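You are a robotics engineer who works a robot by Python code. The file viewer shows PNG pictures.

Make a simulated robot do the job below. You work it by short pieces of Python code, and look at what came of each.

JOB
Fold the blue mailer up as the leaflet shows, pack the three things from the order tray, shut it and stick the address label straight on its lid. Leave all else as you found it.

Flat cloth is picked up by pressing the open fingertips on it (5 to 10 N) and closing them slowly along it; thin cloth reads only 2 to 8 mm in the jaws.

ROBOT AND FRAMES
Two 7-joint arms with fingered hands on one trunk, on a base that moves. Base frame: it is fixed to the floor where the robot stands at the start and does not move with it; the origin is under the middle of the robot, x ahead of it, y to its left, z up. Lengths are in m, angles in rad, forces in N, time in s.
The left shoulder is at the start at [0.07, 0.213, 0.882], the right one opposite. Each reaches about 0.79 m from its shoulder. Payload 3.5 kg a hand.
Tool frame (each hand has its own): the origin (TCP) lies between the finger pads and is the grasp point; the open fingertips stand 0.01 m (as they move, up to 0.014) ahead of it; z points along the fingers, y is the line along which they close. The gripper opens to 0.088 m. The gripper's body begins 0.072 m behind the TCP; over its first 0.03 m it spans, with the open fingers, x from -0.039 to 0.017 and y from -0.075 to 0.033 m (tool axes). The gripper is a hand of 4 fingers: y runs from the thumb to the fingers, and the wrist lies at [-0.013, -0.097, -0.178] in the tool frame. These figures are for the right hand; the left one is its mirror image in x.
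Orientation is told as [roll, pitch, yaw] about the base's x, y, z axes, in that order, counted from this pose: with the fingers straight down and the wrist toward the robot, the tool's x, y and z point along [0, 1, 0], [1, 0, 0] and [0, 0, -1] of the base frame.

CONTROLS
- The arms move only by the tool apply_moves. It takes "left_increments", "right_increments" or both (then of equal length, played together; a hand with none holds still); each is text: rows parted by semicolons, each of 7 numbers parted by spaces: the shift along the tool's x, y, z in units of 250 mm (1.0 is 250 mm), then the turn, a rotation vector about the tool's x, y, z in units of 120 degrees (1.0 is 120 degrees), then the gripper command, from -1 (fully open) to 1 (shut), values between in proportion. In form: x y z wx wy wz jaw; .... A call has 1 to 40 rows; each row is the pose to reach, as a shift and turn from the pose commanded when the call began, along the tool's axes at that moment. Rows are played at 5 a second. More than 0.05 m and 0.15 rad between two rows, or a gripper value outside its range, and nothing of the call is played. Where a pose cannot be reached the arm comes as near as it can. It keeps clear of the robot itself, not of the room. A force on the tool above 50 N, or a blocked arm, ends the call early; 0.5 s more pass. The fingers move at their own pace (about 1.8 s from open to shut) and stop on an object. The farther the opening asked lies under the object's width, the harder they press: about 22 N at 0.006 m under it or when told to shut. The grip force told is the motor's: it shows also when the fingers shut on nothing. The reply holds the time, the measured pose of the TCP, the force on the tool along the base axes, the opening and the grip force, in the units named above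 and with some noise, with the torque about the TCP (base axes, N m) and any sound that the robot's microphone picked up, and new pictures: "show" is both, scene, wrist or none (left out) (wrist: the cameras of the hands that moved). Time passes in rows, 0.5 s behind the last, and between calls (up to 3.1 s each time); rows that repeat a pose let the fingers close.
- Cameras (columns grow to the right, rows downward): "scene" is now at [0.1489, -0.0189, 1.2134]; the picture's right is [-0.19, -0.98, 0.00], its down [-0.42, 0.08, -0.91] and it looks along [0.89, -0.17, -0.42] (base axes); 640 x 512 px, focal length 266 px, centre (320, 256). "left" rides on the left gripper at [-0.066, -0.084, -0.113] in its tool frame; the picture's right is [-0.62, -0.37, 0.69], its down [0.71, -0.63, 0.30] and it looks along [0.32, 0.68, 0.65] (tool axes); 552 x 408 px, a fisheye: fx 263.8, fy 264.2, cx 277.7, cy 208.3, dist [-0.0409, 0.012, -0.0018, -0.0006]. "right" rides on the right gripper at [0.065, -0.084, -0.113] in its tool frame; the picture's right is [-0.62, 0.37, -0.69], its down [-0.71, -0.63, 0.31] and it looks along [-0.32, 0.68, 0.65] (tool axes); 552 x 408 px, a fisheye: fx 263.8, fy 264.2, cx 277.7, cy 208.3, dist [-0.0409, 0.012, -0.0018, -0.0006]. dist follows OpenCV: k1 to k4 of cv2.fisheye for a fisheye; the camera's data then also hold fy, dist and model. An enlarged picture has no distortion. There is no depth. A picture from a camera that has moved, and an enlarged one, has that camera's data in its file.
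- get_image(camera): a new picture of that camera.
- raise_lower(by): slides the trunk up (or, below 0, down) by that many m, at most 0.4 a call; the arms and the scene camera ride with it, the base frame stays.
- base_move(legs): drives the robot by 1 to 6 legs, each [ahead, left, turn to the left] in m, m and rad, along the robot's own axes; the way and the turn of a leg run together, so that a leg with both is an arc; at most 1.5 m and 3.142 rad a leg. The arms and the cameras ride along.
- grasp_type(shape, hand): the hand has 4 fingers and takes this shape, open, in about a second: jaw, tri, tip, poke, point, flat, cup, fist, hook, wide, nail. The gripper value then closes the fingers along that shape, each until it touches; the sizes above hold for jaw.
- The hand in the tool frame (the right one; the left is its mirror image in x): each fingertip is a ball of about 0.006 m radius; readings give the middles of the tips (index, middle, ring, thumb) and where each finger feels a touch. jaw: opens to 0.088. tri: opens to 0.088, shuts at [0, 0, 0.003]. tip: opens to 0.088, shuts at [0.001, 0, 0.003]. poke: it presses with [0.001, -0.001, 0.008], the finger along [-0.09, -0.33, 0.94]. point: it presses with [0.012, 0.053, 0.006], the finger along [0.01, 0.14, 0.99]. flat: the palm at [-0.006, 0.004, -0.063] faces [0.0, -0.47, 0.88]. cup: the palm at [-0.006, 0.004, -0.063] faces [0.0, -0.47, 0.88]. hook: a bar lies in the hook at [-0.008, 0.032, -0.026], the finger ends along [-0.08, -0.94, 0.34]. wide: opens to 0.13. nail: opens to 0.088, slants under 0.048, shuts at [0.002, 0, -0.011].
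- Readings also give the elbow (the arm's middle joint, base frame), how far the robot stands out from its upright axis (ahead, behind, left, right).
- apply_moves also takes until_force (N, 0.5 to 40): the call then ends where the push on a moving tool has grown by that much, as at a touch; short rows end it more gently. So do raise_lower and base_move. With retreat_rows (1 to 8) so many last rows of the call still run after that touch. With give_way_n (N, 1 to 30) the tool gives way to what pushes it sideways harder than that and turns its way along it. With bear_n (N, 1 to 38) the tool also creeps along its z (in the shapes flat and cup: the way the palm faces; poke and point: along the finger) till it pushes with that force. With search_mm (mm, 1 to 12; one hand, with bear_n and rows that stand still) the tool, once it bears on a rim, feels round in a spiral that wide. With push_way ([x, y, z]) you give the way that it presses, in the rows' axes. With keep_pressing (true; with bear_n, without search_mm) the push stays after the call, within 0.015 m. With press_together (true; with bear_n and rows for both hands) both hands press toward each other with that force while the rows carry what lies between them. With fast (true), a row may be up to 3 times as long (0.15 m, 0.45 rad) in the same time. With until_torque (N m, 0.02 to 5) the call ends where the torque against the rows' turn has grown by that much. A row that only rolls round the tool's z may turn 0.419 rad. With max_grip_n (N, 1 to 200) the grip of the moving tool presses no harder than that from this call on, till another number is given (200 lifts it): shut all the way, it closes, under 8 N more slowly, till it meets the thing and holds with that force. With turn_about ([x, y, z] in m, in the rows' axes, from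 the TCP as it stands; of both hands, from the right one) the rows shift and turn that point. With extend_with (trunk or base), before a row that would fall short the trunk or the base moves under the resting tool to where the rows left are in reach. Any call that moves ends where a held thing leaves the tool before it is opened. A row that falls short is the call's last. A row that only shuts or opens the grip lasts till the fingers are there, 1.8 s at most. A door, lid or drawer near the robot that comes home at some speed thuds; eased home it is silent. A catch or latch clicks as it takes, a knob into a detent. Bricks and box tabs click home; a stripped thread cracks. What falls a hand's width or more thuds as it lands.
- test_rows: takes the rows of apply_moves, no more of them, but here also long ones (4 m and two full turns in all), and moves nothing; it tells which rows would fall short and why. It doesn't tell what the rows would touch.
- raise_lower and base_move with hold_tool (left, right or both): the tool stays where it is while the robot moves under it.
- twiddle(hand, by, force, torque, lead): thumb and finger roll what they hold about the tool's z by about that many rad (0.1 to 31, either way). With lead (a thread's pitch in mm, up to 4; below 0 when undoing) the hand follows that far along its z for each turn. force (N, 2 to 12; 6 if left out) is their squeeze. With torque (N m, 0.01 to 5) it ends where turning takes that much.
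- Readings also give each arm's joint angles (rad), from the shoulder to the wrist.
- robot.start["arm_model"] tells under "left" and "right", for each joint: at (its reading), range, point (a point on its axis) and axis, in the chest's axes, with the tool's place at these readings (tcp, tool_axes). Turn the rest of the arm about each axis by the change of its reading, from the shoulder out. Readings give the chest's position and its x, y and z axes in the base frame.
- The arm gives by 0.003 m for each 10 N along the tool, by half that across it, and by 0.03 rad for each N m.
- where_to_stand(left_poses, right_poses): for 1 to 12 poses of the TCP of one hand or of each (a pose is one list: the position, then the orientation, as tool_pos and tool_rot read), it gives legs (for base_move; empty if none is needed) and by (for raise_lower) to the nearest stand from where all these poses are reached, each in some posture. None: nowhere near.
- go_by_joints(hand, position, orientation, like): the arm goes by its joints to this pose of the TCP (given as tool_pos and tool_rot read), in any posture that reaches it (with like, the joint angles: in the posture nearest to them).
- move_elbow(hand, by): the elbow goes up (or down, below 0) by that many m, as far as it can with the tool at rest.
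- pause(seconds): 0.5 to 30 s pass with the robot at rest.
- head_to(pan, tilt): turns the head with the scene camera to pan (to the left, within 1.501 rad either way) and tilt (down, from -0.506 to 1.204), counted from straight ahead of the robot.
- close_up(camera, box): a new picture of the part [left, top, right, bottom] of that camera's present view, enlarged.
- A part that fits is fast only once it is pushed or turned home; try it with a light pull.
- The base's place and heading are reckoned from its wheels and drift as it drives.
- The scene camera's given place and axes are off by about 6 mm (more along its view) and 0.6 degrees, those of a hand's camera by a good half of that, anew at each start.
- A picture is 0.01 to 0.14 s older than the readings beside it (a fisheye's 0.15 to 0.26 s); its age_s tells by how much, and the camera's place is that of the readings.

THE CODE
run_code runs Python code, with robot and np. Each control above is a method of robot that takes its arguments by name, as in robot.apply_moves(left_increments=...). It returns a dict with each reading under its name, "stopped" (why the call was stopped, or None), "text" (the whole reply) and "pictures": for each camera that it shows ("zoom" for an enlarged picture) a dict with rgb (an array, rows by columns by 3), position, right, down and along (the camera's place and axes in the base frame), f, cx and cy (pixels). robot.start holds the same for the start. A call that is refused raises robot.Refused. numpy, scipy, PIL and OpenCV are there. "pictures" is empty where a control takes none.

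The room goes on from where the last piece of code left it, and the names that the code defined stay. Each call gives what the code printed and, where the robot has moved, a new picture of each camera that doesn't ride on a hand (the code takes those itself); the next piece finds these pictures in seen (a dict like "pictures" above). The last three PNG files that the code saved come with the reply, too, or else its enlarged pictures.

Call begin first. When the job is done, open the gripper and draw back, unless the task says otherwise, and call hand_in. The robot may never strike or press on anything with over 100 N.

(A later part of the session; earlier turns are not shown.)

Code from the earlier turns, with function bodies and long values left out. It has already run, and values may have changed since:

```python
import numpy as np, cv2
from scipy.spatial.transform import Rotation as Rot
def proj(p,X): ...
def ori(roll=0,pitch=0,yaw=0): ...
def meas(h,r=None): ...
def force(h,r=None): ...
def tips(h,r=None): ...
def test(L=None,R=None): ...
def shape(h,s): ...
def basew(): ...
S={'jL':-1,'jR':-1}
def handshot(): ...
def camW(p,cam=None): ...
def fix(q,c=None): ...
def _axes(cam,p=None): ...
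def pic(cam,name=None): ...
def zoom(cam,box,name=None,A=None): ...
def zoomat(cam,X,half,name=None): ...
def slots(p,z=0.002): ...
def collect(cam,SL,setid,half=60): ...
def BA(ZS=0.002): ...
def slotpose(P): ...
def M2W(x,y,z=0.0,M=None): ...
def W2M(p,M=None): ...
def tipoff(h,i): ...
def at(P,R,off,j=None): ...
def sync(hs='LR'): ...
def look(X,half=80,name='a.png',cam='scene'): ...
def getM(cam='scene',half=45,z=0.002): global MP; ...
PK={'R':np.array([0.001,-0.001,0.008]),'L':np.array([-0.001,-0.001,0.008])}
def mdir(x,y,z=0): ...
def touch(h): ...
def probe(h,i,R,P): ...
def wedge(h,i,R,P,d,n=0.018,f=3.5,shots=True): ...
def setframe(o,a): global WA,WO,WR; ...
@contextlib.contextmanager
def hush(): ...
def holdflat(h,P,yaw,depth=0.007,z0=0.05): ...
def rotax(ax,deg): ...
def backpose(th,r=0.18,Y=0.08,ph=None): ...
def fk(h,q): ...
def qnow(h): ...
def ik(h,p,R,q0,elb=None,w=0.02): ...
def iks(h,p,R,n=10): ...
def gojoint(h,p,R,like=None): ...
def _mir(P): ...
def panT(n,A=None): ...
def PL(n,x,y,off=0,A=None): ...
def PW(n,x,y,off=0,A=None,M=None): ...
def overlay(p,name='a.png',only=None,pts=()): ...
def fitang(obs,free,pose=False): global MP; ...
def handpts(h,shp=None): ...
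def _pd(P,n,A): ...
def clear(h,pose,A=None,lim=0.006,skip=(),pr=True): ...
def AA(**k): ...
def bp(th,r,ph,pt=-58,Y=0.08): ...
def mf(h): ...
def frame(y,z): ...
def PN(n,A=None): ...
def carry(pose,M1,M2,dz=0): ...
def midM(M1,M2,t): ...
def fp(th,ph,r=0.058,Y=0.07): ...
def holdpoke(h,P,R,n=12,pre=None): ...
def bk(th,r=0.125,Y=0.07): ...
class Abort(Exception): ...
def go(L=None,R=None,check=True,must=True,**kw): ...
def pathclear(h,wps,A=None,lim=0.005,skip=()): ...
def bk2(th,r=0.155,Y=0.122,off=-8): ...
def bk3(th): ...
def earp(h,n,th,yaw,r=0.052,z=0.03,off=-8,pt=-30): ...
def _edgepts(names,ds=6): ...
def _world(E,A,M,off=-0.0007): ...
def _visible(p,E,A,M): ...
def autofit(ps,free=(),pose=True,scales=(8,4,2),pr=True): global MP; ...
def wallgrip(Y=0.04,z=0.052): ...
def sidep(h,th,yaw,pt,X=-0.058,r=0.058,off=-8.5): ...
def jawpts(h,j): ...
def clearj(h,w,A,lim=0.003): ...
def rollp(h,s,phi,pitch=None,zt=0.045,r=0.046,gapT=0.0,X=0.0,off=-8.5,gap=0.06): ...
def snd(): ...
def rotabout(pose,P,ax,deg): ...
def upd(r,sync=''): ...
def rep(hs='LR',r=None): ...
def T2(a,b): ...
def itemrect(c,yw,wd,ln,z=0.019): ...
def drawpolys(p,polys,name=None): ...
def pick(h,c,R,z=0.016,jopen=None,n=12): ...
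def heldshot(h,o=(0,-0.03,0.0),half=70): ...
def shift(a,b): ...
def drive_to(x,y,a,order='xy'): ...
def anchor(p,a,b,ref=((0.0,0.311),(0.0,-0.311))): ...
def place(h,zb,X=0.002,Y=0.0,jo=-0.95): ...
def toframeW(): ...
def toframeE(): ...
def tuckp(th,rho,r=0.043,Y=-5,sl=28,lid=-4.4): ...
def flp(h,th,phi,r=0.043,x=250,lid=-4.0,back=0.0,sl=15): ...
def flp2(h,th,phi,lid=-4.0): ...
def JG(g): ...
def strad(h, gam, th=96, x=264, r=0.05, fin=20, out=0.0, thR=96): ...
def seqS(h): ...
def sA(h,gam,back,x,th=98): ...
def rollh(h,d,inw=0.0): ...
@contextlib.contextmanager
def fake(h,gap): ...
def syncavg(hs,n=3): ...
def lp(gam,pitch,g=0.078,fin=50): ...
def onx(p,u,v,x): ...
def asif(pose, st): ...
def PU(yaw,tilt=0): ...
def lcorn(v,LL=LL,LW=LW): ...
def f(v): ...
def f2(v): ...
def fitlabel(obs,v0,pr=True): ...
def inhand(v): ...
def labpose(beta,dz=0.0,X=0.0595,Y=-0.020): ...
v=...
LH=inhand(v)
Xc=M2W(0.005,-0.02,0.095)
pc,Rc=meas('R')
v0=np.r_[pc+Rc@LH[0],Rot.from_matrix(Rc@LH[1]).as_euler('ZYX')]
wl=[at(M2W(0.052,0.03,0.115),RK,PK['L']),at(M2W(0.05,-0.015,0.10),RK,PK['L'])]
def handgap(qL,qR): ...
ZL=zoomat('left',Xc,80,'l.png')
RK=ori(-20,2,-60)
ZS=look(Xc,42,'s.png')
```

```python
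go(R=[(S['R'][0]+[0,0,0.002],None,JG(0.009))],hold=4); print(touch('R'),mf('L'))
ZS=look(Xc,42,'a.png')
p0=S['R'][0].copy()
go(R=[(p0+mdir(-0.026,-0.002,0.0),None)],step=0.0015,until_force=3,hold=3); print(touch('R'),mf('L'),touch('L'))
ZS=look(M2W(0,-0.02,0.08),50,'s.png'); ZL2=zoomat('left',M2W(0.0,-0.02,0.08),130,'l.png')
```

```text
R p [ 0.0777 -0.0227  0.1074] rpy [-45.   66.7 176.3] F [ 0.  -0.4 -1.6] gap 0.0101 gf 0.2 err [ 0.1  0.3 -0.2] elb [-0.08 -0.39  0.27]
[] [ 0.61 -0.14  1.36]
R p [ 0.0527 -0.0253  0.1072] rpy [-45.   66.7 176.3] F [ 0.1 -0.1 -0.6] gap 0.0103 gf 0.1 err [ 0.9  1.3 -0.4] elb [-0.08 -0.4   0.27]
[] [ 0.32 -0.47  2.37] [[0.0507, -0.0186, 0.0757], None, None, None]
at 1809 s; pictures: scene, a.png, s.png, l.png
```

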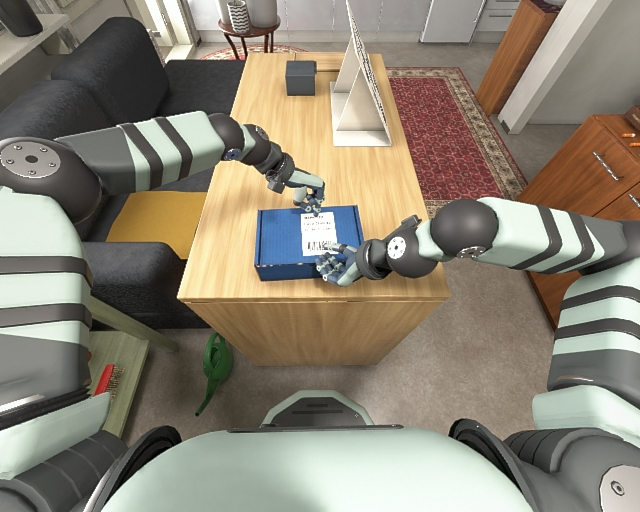

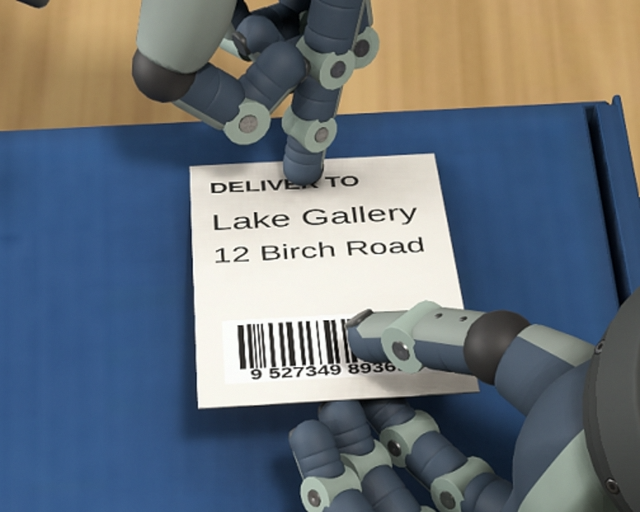

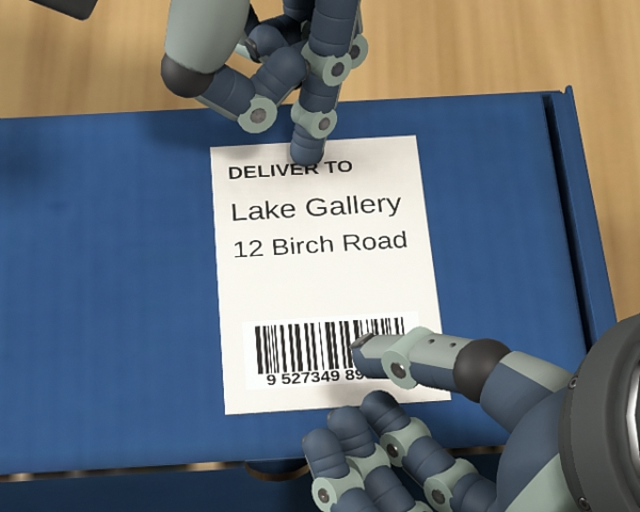

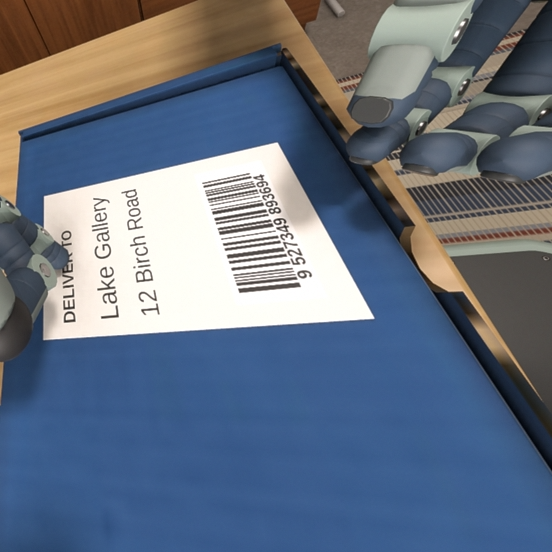

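```python
go(R=[(S['R'][0]+mdir(-0.01,-0.02,0.02),None),(S['R'][0]+mdir(0.0,-0.16,0.07),None)],quiet=True)
S['L']=list(meas('L'))
go(L=[(None,None)],hold=10,bear_n=7,quiet=True); print(mf('L'),touch('L'))
RK=ori(-14,-12,-55); print(RK@np.array([0.09,-0.33,0.94]))
def lidtop(X): return 0.0735+X*0.034
go(L=[(S['L'][0]+[0,0,0.012],None)],quiet=True,step=0.004); syncavg('L',2)
def dab(X,Y,F=7):
    go(L=[at(M2W(X,Y,lidtop(X)+0.010),RK,PK['L']),at(M2W(X,Y,lidtop(X)+0.002),RK,PK['L'])],quiet=True,step=0.01,until_force=6)
    go(L=[(None,None)],hold=11,bear_n=F,quiet=True); f=force('L'); t=touch('L')
    go(L=[(S['L'][0]+[0,0,0.012],None)],quiet=True,step=0.004); syncavg('L',1)
    print((X,Y),f.round(1),t[0] if t else None)
dab(0.0,-0.02,8); dab(-0.046,-0.02)
ZS=look(M2W(0,-0.02,0.08),50,'s.png')
```

```text
[ 1.31 -1.15  6.03] [[0.048, -0.0149, 0.0749], None, None, None]
[-0.1885  0.025  -0.9821]
(0.0, -0.02) [ 0.9 -0.1  8.8] [0.004, -0.023, 0.0744]
(-0.046, -0.02) [-0.1 -0.3  6.3] [-0.0401, -0.0219, 0.0725]
at 1830 s; pictures: scene, s.png
```

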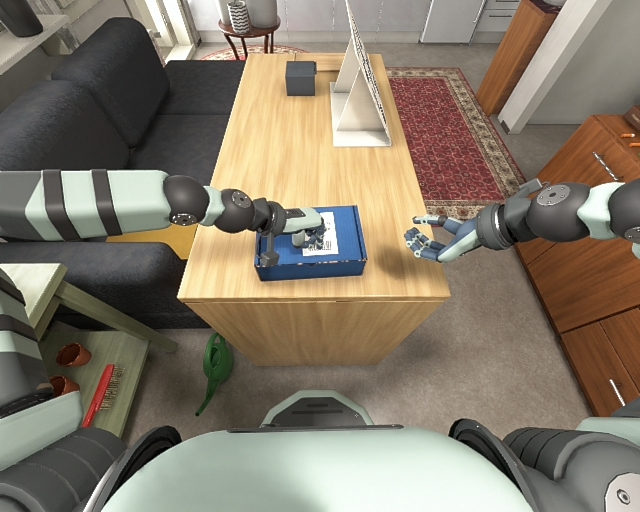

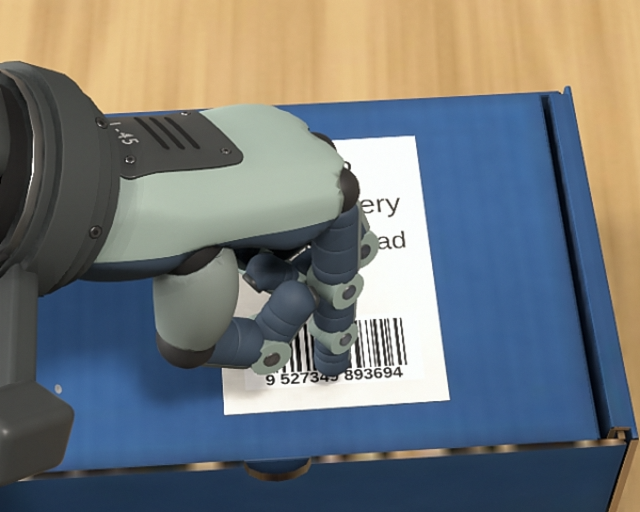

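```python
for X,Y in [(-0.049,0.008),(-0.049,-0.048),(-0.025,-0.035),(-0.025,-0.005),(-0.002,0.008),(-0.002,-0.048),(0.022,-0.035),(0.022,-0.005),(0.046,0.008),(0.046,-0.048)]: dab(X,Y,7.5)
go(L=[(S['L'][0]+[0,0,0.03],None),at(M2W(0.03,0.15,0.14),ori(-25,-10,-45),PK['L'])],quiet=True,hold=2)
ZS=look(M2W(0,0,0.07),70,'s.png'); ZL=zoomat('left',M2W(0,-0.0,0.075),130,'l.png')
```

```text
(-0.049, 0.008) [-0.1 -0.6  7.6] [-0.0446, 0.0062, 0.0722]
(-0.049, -0.048) [1.  0.3 8.2] [-0.0437, -0.0493, 0.0718]
(-0.025, -0.035) [-1.6  1.5  6.9] [-0.0211, -0.0373, 0.0727]
(-0.025, -0.005) [-0.3 -0.5  8.3] [-0.0219, -0.0076, 0.0717]
(-0.002, 0.008) [-0.5  0.6  8.9] [0.0014, 0.0065, 0.074]
(-0.002, -0.048) [0.9 1.  6.4] [0.0008, -0.0498, 0.0739]
(0.022, -0.035) [1.4 1.1 8.2] [0.0286, -0.0339, 0.0762]
(0.022, -0.005) [-0.2  2.   7.9] [0.0278, -0.0068, 0.0751]
(0.046, 0.008) [-0.1  0.1  6.8] [0.0497, 0.0068, 0.0746]
(0.046, -0.048) [0.6 1.6 8.8] [0.0523, -0.0508, 0.0744]
at 1897 s; pictures: scene, s.png, l.png
```

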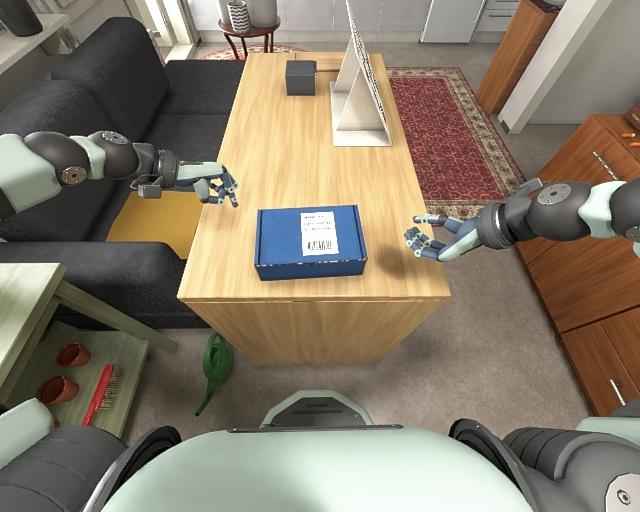

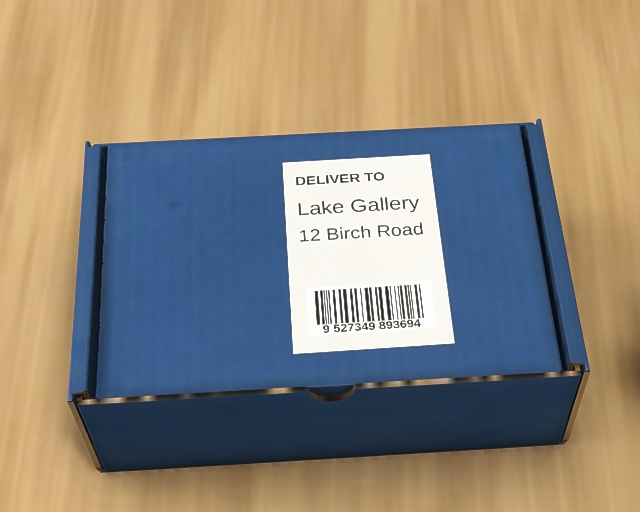

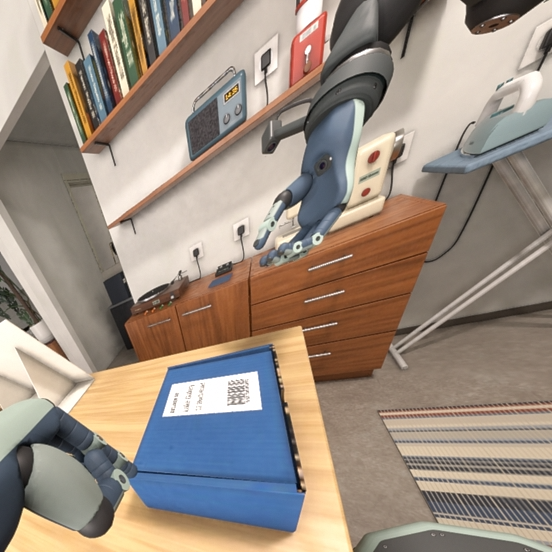

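```python
def labcorners(Z):
    a=Z['rgb'].astype(int); m=((a.min(2)>170)&(np.abs(a[...,0]-a[...,2])<28)).astype(np.uint8)
    m=cv2.morphologyEx(m,cv2.MORPH_CLOSE,np.ones((15,15))); cs,_=cv2.findContours(m,cv2.RETR_EXTERNAL,cv2.CHAIN_APPROX_NONE); c=max(cs,key=cv2.contourArea)
    q=cv2.approxPolyDP(c,10,True)[:,0]+0.5; return q
q0=labcorners(ZS); print(q0)
Hm=cv2.getPerspectiveTransform(np.float32([(86,143),(540,119),(589,371),(68,400)]),np.float32([(79,121),(79,-121),(-79,-121),(-79,121)]))
qq=cv2.perspectiveTransform(np.float32([q0]),Hm)[0]; print(qq,qq.mean(0))
syncavg('L',2)
go(L=[at(M2W(0,-0.02,0.11),RK,PK['L']),at(M2W(0,-0.02,0.0765),RK,PK['L'])],quiet=True,step=0.015)
go(L=[(None,None)],hold=10,bear_n=2.5,quiet=True); print(force('L'),touch('L'))
go(L=[(S['L'][0]+mdir(0,0.007,0),None)],step=0.001,hold=3,bear_n=2.5,quiet=True); print(force('L'),mf('L'),touch('L'))
go(L=[(S['L'][0]+[0,0,0.03],None),at(M2W(0.03,0.15,0.14),ori(-25,-10,-45),PK['L'])],quiet=True,hold=2)
ZS=look(M2W(0,0,0.07),70,'s.png'); print(labcorners(ZS))
```

```text
[[428.5 154.5]
 [283.5 163.5]
 [293.5 353.5]
 [454.5 342.5]]
[[ 58.3005 -59.3529]
 [ 57.4175  16.7331]
 [-60.3878  15.9009]
 [-59.214  -60.3872]] [ -0.971  -21.7765]
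[0.2091 0.4651 4.7   ] [[0.0034, -0.0236, 0.0745], None, None, None]
[ 0.7374 -1.7077  2.2   ] [ 0.24 -0.27  1.72] [[0.0015, -0.0142, 0.0745], None, None, None]
[[429.5 153.5]
 [284.5 161.5]
 [294.5 351.5]
 [454.5 340.5]]
at 1909 s; pictures: scene, s.png
```

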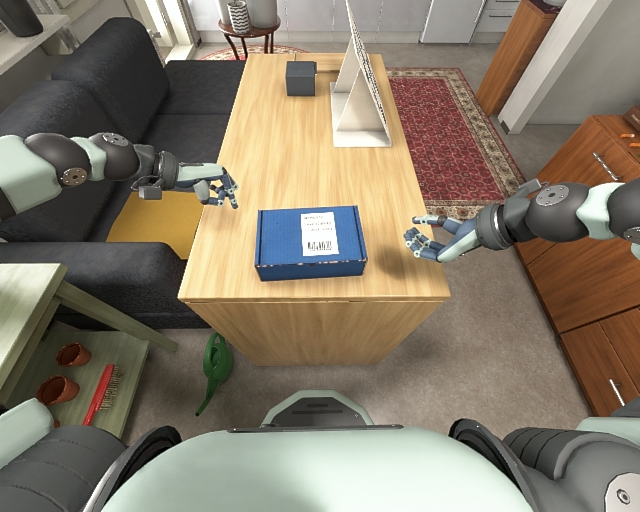

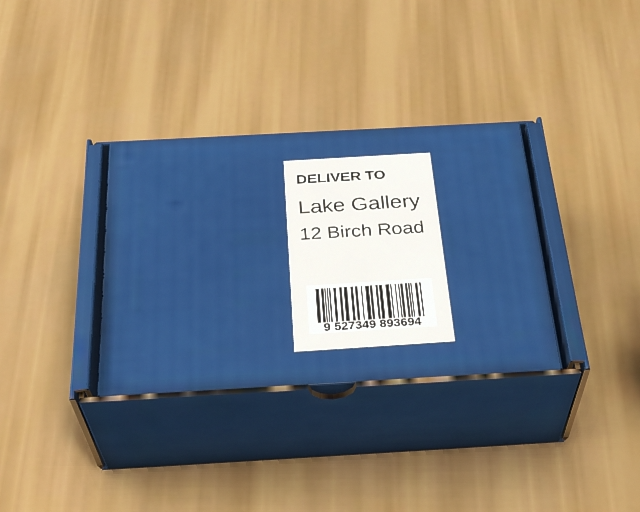

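```python
upd(robot.raise_lower(by=0.08)); syncavg('LR',1)
shape('L','jaw')
go(L=[(S['L'][0]+[0,0.06,0.03],None,-1)],R=[(S['R'][0]+[0.0,-0.04,0.03],None,-1)],hold=8,quiet=True)
drive_to(-0.48,0.0,0.0); upd(robot.pause(seconds=10)); sync(); rep()
ZS=look(M2W(0,0,0.05),60,'s.png'); z=look(np.array([0.85,-0.08,0.08]),75,'a.png')
```

```text
(array([-0.4815,  0.0003,  0.3561]), np.float64(0.006975610347483796))
L p [0.0313 0.2291 0.254 ] rpy [-25.2  -9.8 -44.9] F [-0.1 -0.5  0.4] gap 0.0874 gf 0.1 err [0. 0. 0.] elb [-0.29  0.45  0.46]
R p [-0.0515 -0.222   0.2846] rpy [-45.4  66.5 175.9] F [ 0.  -0.4 -0.8] gap 0.0825 gf 0.0 err [0. 0. 0.] elb [-0.35 -0.5   0.38]
at 1927 s; pictures: scene, s.png, a.png
```

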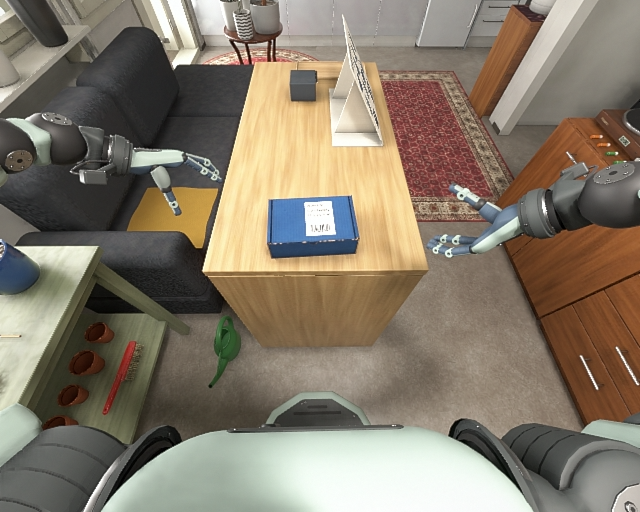

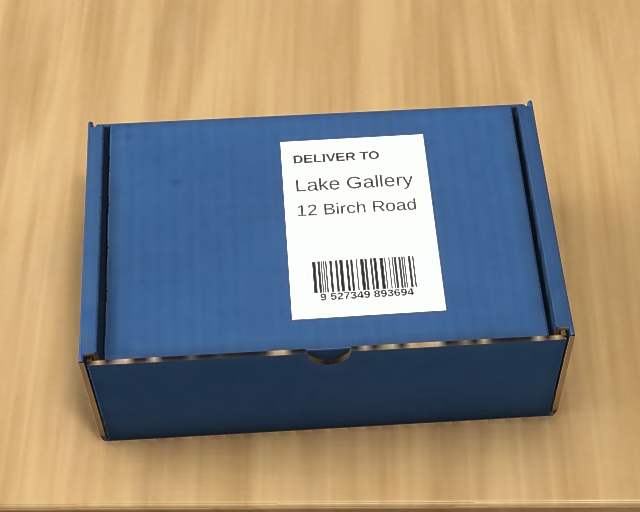

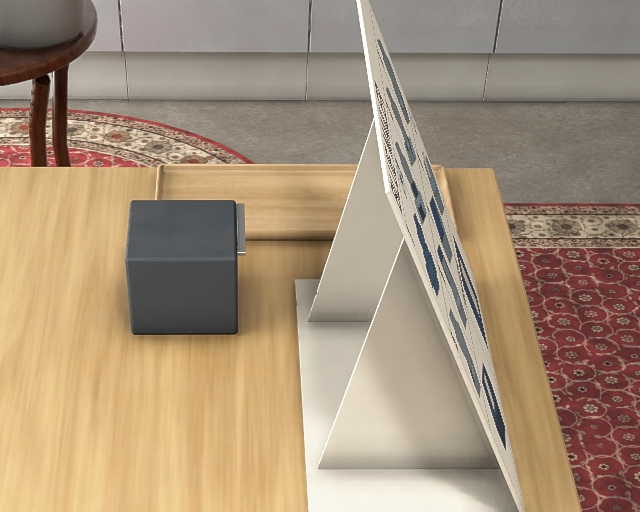

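Request:
hand_in()

```text
Handed in.
```

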